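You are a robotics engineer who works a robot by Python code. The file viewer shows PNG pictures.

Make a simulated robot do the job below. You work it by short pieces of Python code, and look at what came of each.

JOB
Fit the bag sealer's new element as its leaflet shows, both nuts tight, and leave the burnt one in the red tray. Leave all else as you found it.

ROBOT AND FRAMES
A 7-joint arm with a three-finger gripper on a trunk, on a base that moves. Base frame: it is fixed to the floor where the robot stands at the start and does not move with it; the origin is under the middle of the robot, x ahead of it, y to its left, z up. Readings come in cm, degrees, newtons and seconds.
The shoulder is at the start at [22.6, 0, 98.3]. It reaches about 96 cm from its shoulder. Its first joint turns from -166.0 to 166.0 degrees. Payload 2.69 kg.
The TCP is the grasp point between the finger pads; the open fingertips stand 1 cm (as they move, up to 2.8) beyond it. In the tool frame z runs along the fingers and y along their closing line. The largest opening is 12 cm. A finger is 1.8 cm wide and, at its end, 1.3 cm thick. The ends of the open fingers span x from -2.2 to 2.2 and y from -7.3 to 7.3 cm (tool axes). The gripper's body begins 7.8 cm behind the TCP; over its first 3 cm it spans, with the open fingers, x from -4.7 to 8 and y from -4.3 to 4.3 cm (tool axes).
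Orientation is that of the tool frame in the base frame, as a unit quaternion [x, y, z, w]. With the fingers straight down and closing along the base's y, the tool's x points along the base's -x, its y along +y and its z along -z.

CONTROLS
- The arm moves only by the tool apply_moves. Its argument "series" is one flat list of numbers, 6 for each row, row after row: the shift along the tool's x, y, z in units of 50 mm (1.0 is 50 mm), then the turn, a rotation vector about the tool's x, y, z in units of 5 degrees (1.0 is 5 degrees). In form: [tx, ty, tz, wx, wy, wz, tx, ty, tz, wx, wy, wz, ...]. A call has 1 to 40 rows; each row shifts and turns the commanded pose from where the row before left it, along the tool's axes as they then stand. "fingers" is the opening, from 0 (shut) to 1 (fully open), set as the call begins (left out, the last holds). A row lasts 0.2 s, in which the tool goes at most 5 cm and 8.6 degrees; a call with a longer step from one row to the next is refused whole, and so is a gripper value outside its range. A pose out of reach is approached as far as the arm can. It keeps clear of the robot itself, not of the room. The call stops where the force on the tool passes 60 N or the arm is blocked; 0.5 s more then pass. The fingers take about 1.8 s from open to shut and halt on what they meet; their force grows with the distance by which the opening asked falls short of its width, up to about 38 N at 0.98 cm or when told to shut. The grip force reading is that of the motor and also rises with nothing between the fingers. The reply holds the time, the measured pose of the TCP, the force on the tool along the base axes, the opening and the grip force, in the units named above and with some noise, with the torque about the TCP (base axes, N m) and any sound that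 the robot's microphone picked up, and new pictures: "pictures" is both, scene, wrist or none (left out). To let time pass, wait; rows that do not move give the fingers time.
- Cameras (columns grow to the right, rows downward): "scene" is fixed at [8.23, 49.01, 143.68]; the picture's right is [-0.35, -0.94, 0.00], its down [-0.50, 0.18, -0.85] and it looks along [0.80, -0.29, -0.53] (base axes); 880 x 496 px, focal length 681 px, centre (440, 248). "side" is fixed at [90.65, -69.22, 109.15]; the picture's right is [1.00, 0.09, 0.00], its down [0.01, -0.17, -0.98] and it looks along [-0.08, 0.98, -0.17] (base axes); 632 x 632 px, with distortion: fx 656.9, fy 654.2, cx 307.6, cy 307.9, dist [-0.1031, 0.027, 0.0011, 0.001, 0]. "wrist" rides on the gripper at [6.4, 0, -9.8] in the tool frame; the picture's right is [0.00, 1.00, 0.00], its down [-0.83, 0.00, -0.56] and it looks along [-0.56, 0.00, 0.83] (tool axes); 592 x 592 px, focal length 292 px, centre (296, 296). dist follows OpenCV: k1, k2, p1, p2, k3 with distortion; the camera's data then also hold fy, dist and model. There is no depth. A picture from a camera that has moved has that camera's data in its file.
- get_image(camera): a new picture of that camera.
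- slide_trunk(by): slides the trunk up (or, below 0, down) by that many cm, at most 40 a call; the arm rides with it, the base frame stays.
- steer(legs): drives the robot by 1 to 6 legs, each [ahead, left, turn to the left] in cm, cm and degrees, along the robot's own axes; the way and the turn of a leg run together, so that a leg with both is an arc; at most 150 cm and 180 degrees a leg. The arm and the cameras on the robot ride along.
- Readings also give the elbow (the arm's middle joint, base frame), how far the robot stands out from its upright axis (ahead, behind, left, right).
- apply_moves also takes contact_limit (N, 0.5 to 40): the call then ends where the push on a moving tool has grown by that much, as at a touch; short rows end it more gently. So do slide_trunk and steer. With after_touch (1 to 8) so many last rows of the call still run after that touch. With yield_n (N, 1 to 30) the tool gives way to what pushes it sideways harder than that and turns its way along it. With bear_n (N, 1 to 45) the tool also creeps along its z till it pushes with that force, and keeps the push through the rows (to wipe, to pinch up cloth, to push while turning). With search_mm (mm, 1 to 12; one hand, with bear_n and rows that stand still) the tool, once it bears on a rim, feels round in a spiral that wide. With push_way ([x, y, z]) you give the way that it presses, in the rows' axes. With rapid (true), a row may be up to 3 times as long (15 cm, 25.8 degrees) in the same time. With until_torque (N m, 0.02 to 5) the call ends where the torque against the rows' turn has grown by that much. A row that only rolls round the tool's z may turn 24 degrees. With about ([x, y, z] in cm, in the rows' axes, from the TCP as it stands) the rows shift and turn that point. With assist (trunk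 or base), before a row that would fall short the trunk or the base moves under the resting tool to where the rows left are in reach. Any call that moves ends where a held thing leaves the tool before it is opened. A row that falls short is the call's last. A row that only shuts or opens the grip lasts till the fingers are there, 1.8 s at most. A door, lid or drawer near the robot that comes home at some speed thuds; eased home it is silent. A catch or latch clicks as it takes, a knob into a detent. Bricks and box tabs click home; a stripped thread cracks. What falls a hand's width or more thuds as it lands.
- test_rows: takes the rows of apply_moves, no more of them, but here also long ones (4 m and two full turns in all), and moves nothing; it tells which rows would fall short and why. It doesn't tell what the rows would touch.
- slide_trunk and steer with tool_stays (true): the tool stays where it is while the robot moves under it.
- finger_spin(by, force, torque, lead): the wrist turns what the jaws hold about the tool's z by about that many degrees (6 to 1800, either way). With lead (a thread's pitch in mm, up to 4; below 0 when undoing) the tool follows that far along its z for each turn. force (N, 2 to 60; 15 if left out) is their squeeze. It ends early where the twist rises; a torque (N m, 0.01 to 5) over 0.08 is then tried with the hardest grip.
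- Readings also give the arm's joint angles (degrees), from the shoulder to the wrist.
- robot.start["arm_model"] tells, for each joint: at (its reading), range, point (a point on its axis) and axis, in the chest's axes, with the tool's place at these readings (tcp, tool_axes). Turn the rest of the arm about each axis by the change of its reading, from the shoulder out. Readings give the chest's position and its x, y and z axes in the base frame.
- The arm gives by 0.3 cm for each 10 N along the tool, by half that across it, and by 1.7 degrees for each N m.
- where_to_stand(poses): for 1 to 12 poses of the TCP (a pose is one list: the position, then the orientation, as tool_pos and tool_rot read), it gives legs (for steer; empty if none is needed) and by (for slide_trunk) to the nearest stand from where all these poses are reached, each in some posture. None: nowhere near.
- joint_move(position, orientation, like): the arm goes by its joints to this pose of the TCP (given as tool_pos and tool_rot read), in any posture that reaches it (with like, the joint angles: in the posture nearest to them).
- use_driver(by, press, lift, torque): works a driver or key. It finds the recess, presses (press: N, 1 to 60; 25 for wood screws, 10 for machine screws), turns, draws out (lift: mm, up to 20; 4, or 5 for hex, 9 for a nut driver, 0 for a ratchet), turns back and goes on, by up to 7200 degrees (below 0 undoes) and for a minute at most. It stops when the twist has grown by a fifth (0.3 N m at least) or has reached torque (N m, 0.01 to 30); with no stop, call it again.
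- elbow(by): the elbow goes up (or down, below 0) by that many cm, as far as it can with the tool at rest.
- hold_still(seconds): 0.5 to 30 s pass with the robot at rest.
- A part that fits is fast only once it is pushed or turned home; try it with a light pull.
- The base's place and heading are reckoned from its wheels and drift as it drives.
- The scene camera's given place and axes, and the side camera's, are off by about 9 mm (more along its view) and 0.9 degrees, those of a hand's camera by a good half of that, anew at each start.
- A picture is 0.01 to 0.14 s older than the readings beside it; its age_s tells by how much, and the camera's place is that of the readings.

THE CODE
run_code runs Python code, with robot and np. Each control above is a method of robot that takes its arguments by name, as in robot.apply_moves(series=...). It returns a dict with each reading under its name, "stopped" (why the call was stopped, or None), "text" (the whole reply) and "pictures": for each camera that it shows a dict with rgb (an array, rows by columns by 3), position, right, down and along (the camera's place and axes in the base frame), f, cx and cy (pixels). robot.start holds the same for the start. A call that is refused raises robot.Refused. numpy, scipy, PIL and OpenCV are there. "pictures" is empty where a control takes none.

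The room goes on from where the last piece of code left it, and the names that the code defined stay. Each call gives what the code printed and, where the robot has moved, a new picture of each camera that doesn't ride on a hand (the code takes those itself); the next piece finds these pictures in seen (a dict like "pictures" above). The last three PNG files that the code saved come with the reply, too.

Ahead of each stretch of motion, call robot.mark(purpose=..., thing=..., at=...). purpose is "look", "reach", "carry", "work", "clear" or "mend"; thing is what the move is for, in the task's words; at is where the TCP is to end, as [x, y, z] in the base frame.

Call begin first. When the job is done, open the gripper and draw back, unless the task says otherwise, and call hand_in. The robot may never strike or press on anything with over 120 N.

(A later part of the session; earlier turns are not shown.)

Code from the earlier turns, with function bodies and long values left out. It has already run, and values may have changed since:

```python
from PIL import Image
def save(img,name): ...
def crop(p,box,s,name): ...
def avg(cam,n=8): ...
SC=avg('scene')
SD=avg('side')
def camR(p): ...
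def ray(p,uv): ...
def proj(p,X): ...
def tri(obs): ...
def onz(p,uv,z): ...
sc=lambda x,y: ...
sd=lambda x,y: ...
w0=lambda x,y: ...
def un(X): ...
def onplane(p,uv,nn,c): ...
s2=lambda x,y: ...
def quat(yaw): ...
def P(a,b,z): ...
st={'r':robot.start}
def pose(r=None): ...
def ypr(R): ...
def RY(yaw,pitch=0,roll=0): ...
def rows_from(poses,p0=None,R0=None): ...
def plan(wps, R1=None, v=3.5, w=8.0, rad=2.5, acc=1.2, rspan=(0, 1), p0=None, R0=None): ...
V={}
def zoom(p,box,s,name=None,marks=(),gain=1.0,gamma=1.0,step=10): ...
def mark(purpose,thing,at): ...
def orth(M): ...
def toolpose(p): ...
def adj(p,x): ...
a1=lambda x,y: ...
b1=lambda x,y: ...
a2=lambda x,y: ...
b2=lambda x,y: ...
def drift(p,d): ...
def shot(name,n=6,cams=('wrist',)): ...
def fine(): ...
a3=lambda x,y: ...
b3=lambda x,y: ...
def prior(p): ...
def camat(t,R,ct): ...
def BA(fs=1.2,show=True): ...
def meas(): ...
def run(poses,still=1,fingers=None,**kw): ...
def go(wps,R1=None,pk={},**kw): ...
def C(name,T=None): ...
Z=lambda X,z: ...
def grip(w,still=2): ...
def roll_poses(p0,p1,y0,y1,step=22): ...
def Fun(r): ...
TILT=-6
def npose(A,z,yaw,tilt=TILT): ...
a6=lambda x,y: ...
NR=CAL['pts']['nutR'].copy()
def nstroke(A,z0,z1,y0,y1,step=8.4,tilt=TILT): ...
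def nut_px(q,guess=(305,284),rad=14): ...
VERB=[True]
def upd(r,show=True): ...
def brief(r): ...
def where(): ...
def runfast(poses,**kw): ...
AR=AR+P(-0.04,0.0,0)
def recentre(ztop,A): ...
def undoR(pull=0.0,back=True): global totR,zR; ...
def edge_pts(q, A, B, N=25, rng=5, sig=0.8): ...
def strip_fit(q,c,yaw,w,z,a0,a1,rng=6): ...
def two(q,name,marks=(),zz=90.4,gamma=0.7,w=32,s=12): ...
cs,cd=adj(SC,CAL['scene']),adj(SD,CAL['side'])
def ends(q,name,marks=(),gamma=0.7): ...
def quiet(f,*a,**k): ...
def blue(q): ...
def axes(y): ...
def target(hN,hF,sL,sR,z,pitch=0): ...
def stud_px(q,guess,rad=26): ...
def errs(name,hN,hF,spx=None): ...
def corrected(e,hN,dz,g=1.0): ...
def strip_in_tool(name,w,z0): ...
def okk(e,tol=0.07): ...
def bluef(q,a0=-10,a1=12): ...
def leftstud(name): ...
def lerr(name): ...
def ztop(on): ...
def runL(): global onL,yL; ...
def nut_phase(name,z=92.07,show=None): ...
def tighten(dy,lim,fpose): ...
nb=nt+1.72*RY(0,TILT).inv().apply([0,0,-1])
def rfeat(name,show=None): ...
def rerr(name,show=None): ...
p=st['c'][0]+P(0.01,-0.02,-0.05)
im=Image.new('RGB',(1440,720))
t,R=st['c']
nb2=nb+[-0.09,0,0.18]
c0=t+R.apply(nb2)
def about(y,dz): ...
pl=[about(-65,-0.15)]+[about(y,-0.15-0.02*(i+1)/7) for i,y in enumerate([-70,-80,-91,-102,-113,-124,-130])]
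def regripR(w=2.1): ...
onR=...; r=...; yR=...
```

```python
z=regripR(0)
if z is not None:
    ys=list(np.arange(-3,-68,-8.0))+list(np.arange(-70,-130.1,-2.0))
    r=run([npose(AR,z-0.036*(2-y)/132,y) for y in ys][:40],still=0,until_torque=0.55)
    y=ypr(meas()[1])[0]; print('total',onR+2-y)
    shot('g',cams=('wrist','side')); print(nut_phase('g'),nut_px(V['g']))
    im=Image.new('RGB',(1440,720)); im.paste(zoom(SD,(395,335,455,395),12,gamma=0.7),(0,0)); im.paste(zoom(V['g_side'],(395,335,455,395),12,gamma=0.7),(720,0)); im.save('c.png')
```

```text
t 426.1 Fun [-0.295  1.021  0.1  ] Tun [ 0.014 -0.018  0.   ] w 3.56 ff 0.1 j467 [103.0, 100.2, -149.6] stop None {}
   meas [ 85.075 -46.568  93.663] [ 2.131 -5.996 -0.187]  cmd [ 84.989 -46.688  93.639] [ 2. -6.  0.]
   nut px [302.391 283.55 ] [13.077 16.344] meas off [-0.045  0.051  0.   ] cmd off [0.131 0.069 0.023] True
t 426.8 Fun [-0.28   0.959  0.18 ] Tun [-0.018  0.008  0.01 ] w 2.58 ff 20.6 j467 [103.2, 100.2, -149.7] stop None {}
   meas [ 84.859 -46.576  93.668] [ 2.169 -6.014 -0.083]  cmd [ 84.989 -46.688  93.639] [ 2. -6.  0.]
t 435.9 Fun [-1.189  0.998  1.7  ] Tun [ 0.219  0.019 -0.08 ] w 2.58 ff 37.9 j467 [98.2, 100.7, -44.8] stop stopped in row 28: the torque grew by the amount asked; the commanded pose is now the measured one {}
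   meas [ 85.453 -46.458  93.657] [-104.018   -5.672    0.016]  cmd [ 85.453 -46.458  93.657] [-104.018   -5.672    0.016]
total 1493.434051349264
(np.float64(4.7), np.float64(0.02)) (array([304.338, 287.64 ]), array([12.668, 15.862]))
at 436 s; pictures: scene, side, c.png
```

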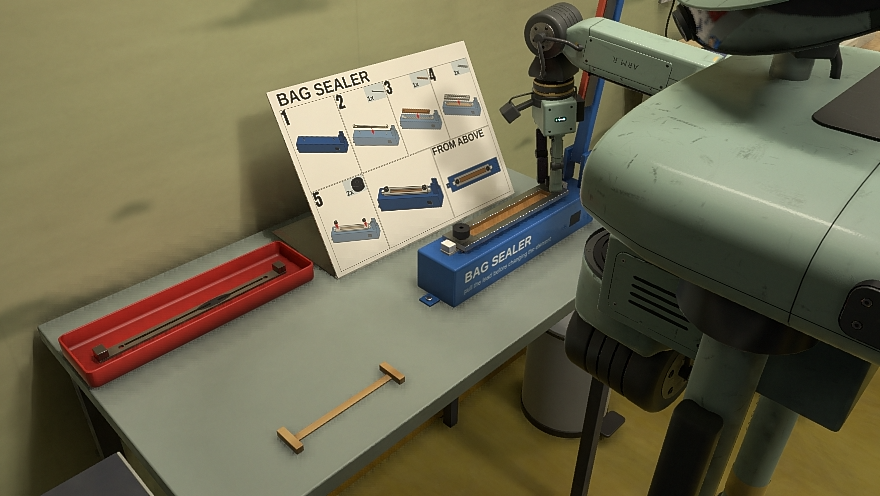

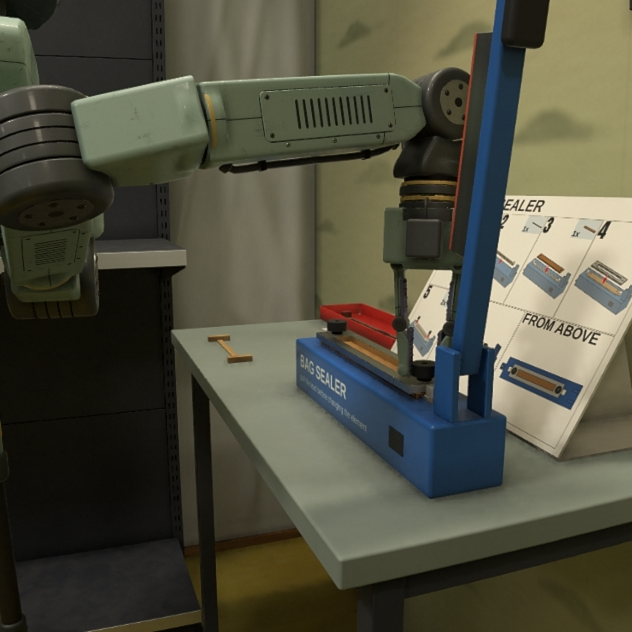

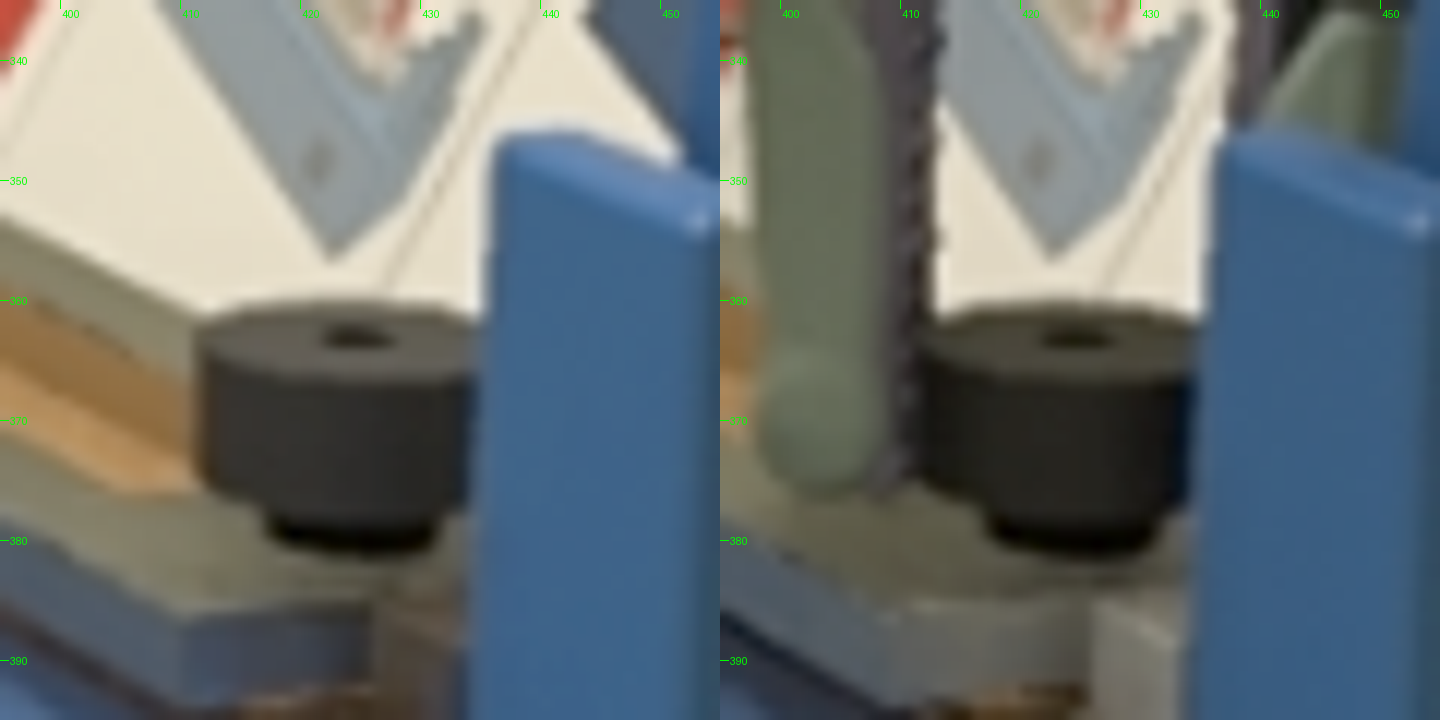

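```python
END=P(78,-31,106)
mark('clear','right nut',END)
grip(3.8,still=1); shot('g',4); print(nut_phase('g'))
st['c']=meas(); c=st['c'][0]
r=go([Z(c,98)+P(0,0.3,0),END],RY(-65),pk=dict(rad=2.2,rspan=(0.2,1)))
shot('end',cams=('wrist','side','scene'))
zoom(V['end'],(0,0,592,592),2,'a.png',gamma=0.8,step=50)
im=Image.new('RGB',(1440,720)); im.paste(zoom(SC,(410,140,590,320),4,gamma=0.8),(0,0)); im.paste(zoom(V['end_scene'],(410,140,590,320),4,gamma=0.8),(720,0)); im.save('b.png')
im=Image.new('RGB',(1500,600)); im.paste(zoom(SD,(300,295,450,415),5,gamma=0.8),(0,0)); im.paste(zoom(V['end_side'],(300,295,450,415),5,gamma=0.8),(750,0)); im.save('c.png')
```

```text
t 436.4 Fun [0.261 0.298 0.19 ] Tun [-0.018 -0.014  0.   ] w 3.8 ff 0.0 j467 [98.3, 100.6, -45.0] stop None {}
   meas [ 85.319 -46.561  93.635] [-103.737   -5.765    0.051]  cmd [ 85.453 -46.458  93.657] [-104.018   -5.672    0.016]
(np.float64(5.4), np.float64(0.02))
t 438.6 Fun [-0.006  0.224  0.2  ] Tun [-0.004 -0.009  0.02 ] w 3.8 ff 0.2 j467 [112.9, 112.3, -60.4] stop None {}
   meas [ 77.874 -31.073 105.96 ] [-64.978  -0.013   0.185]  cmd [ 78. -31. 106.] [-65.   0.   0.]
at 439 s; pictures: scene, side, a.png, b.png, c.png
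```

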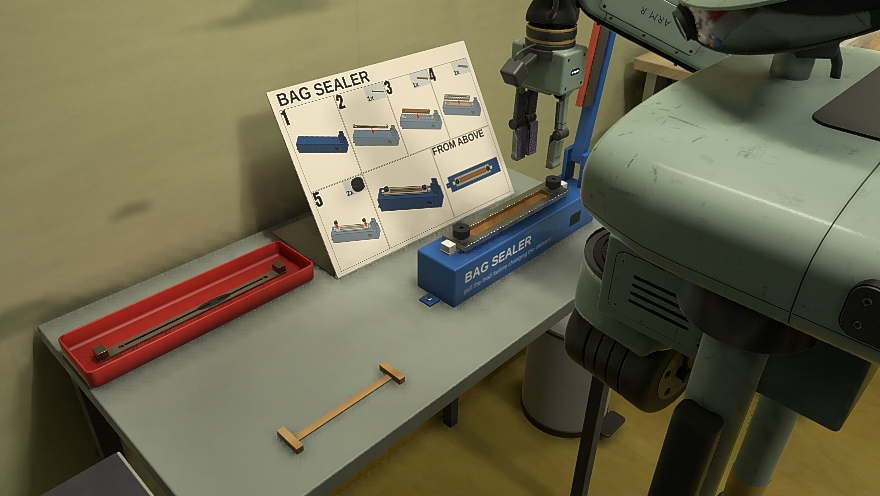

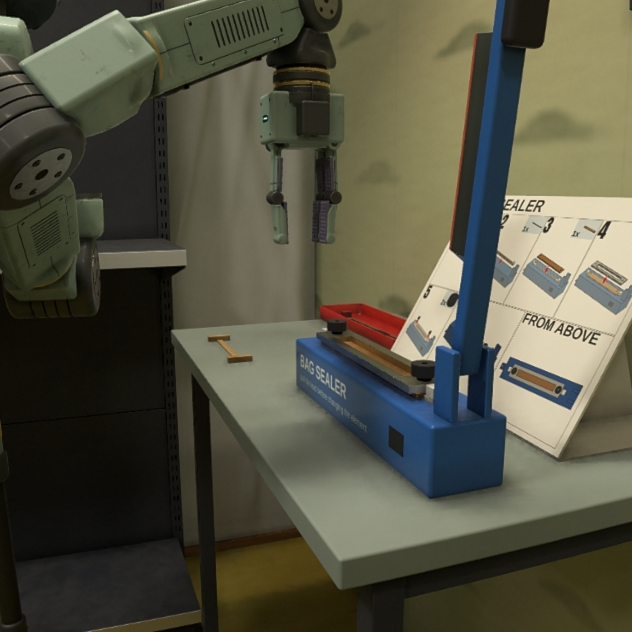

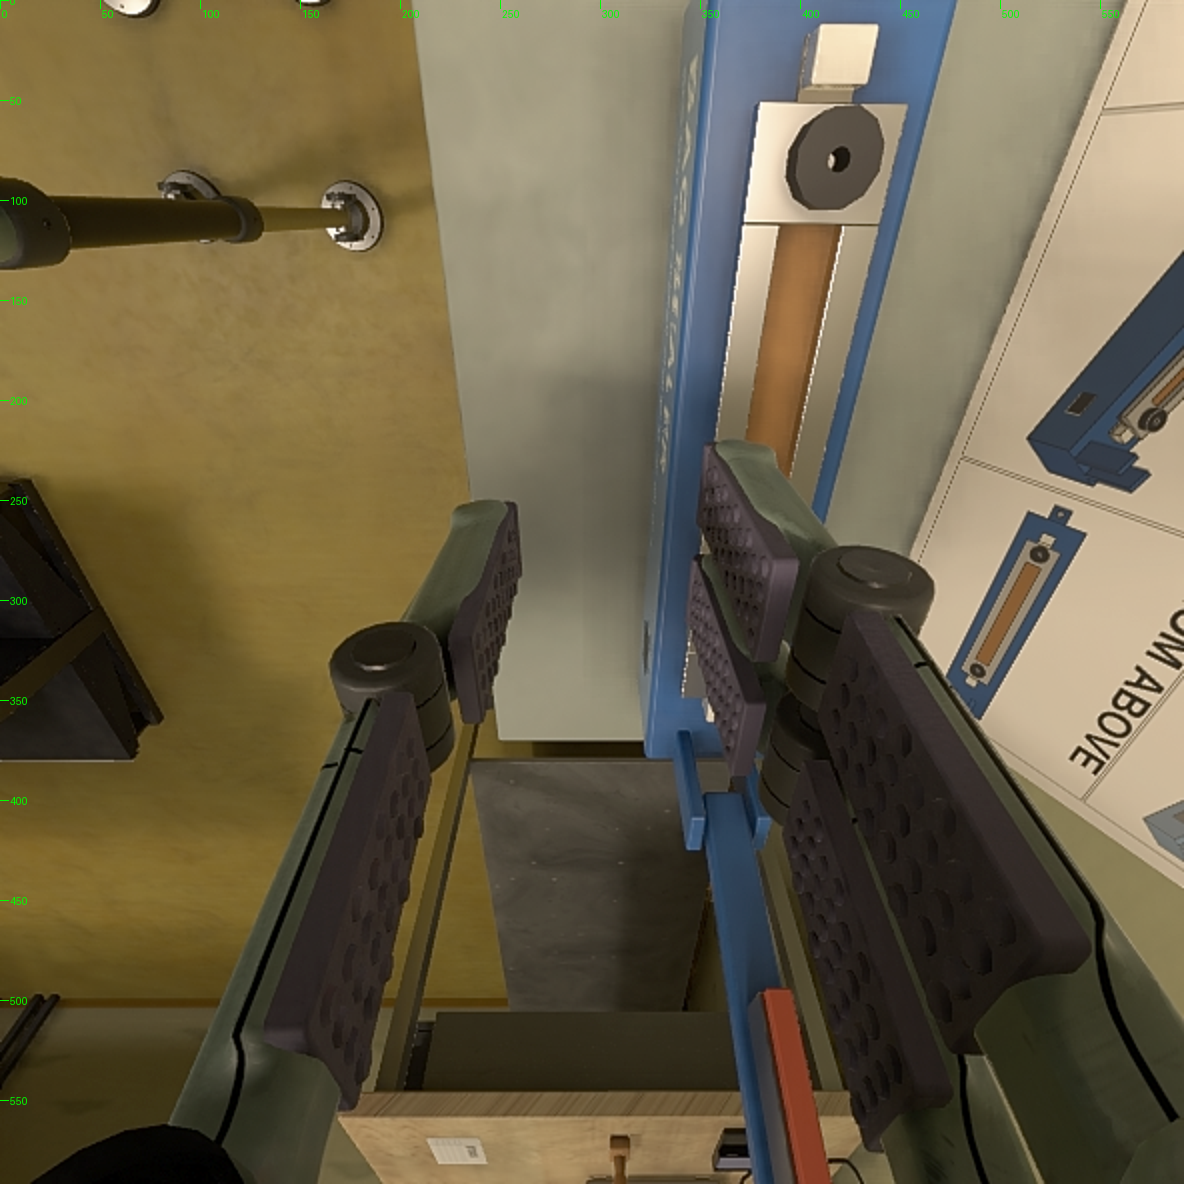

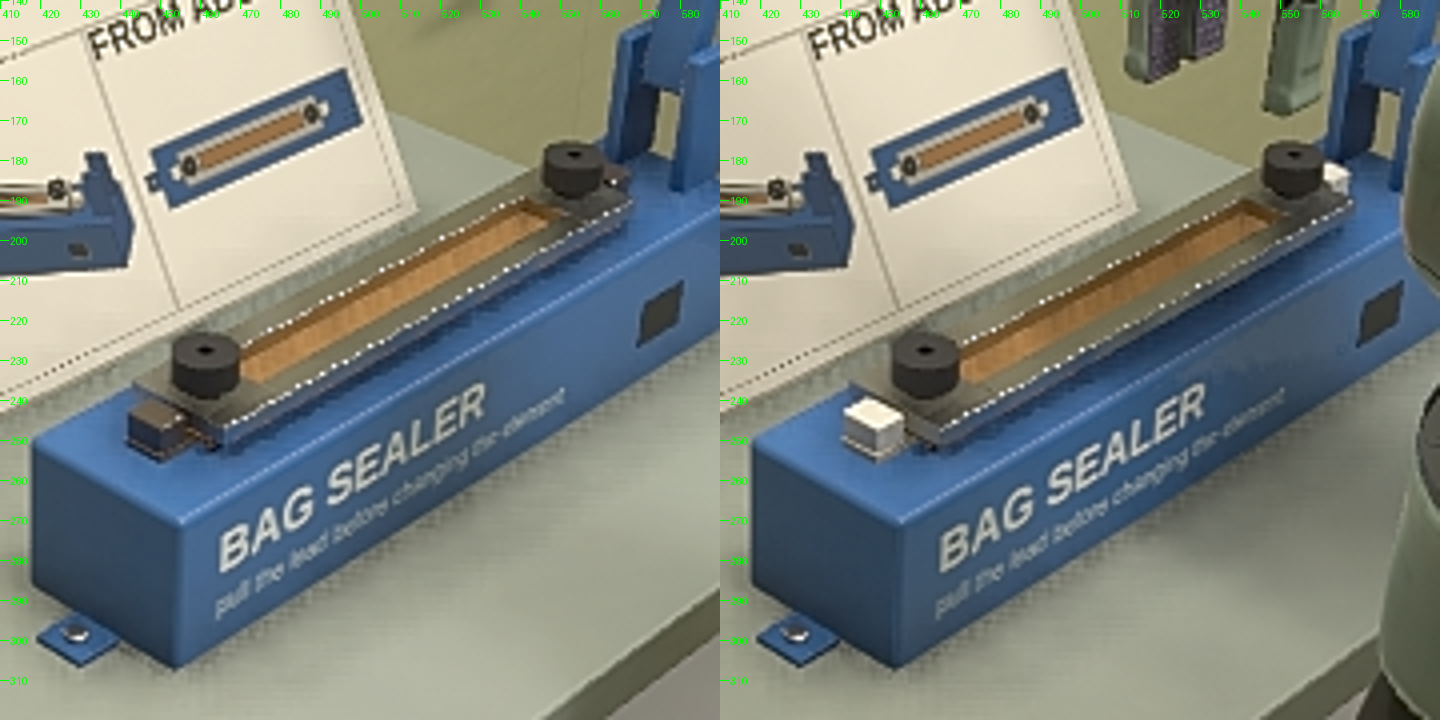

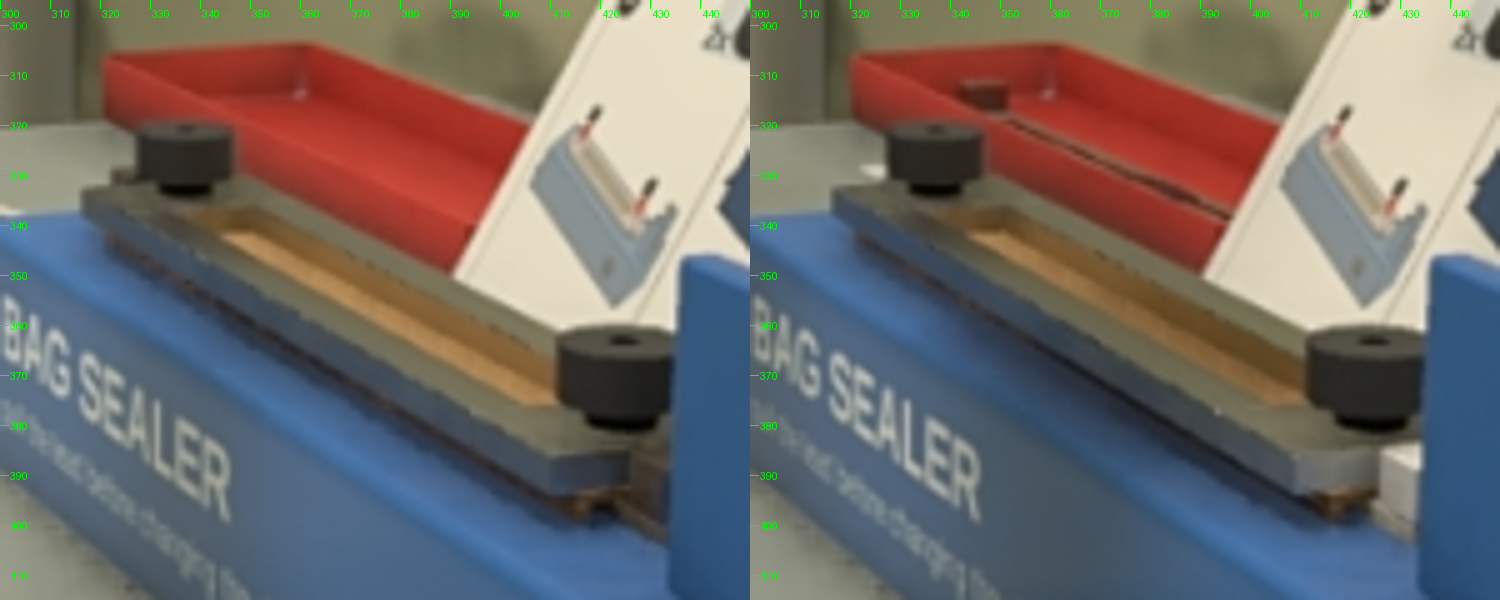

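```python
r=grip(12,still=1)
```

```text
t 440.2 Fun [ 0.096  0.11  -0.07 ] Tun [-0.022 -0.023  0.03 ] w 11.96 ff 0.0 j467 [112.7, 112.3, -60.5] stop None {}
   meas [ 78.048 -31.157 105.953] [-64.961  -0.026   0.056]  cmd [ 78. -31. 106.] [-65.   0.   0.]
at 440 s; pictures: scene, side
```

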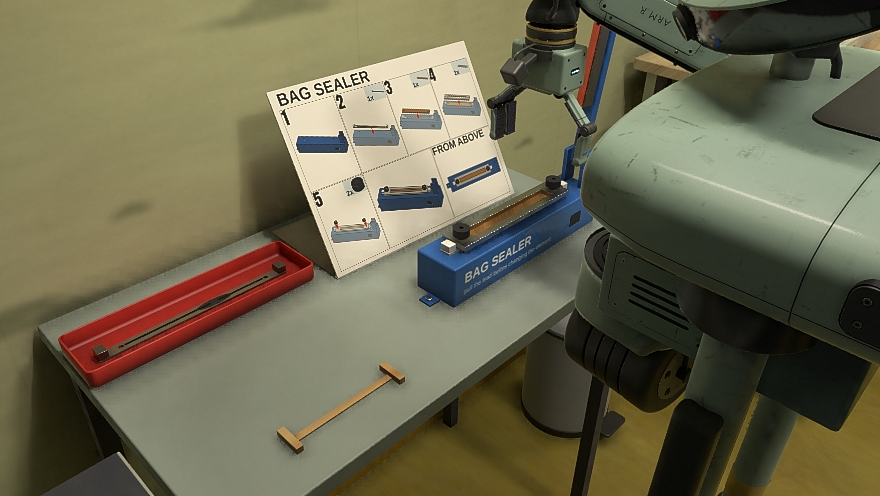

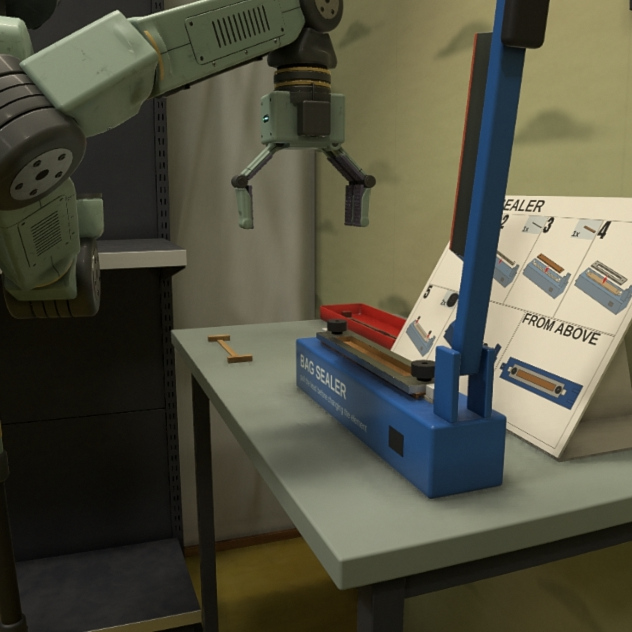

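Request:
hand_in()

```text
Handed in.
```

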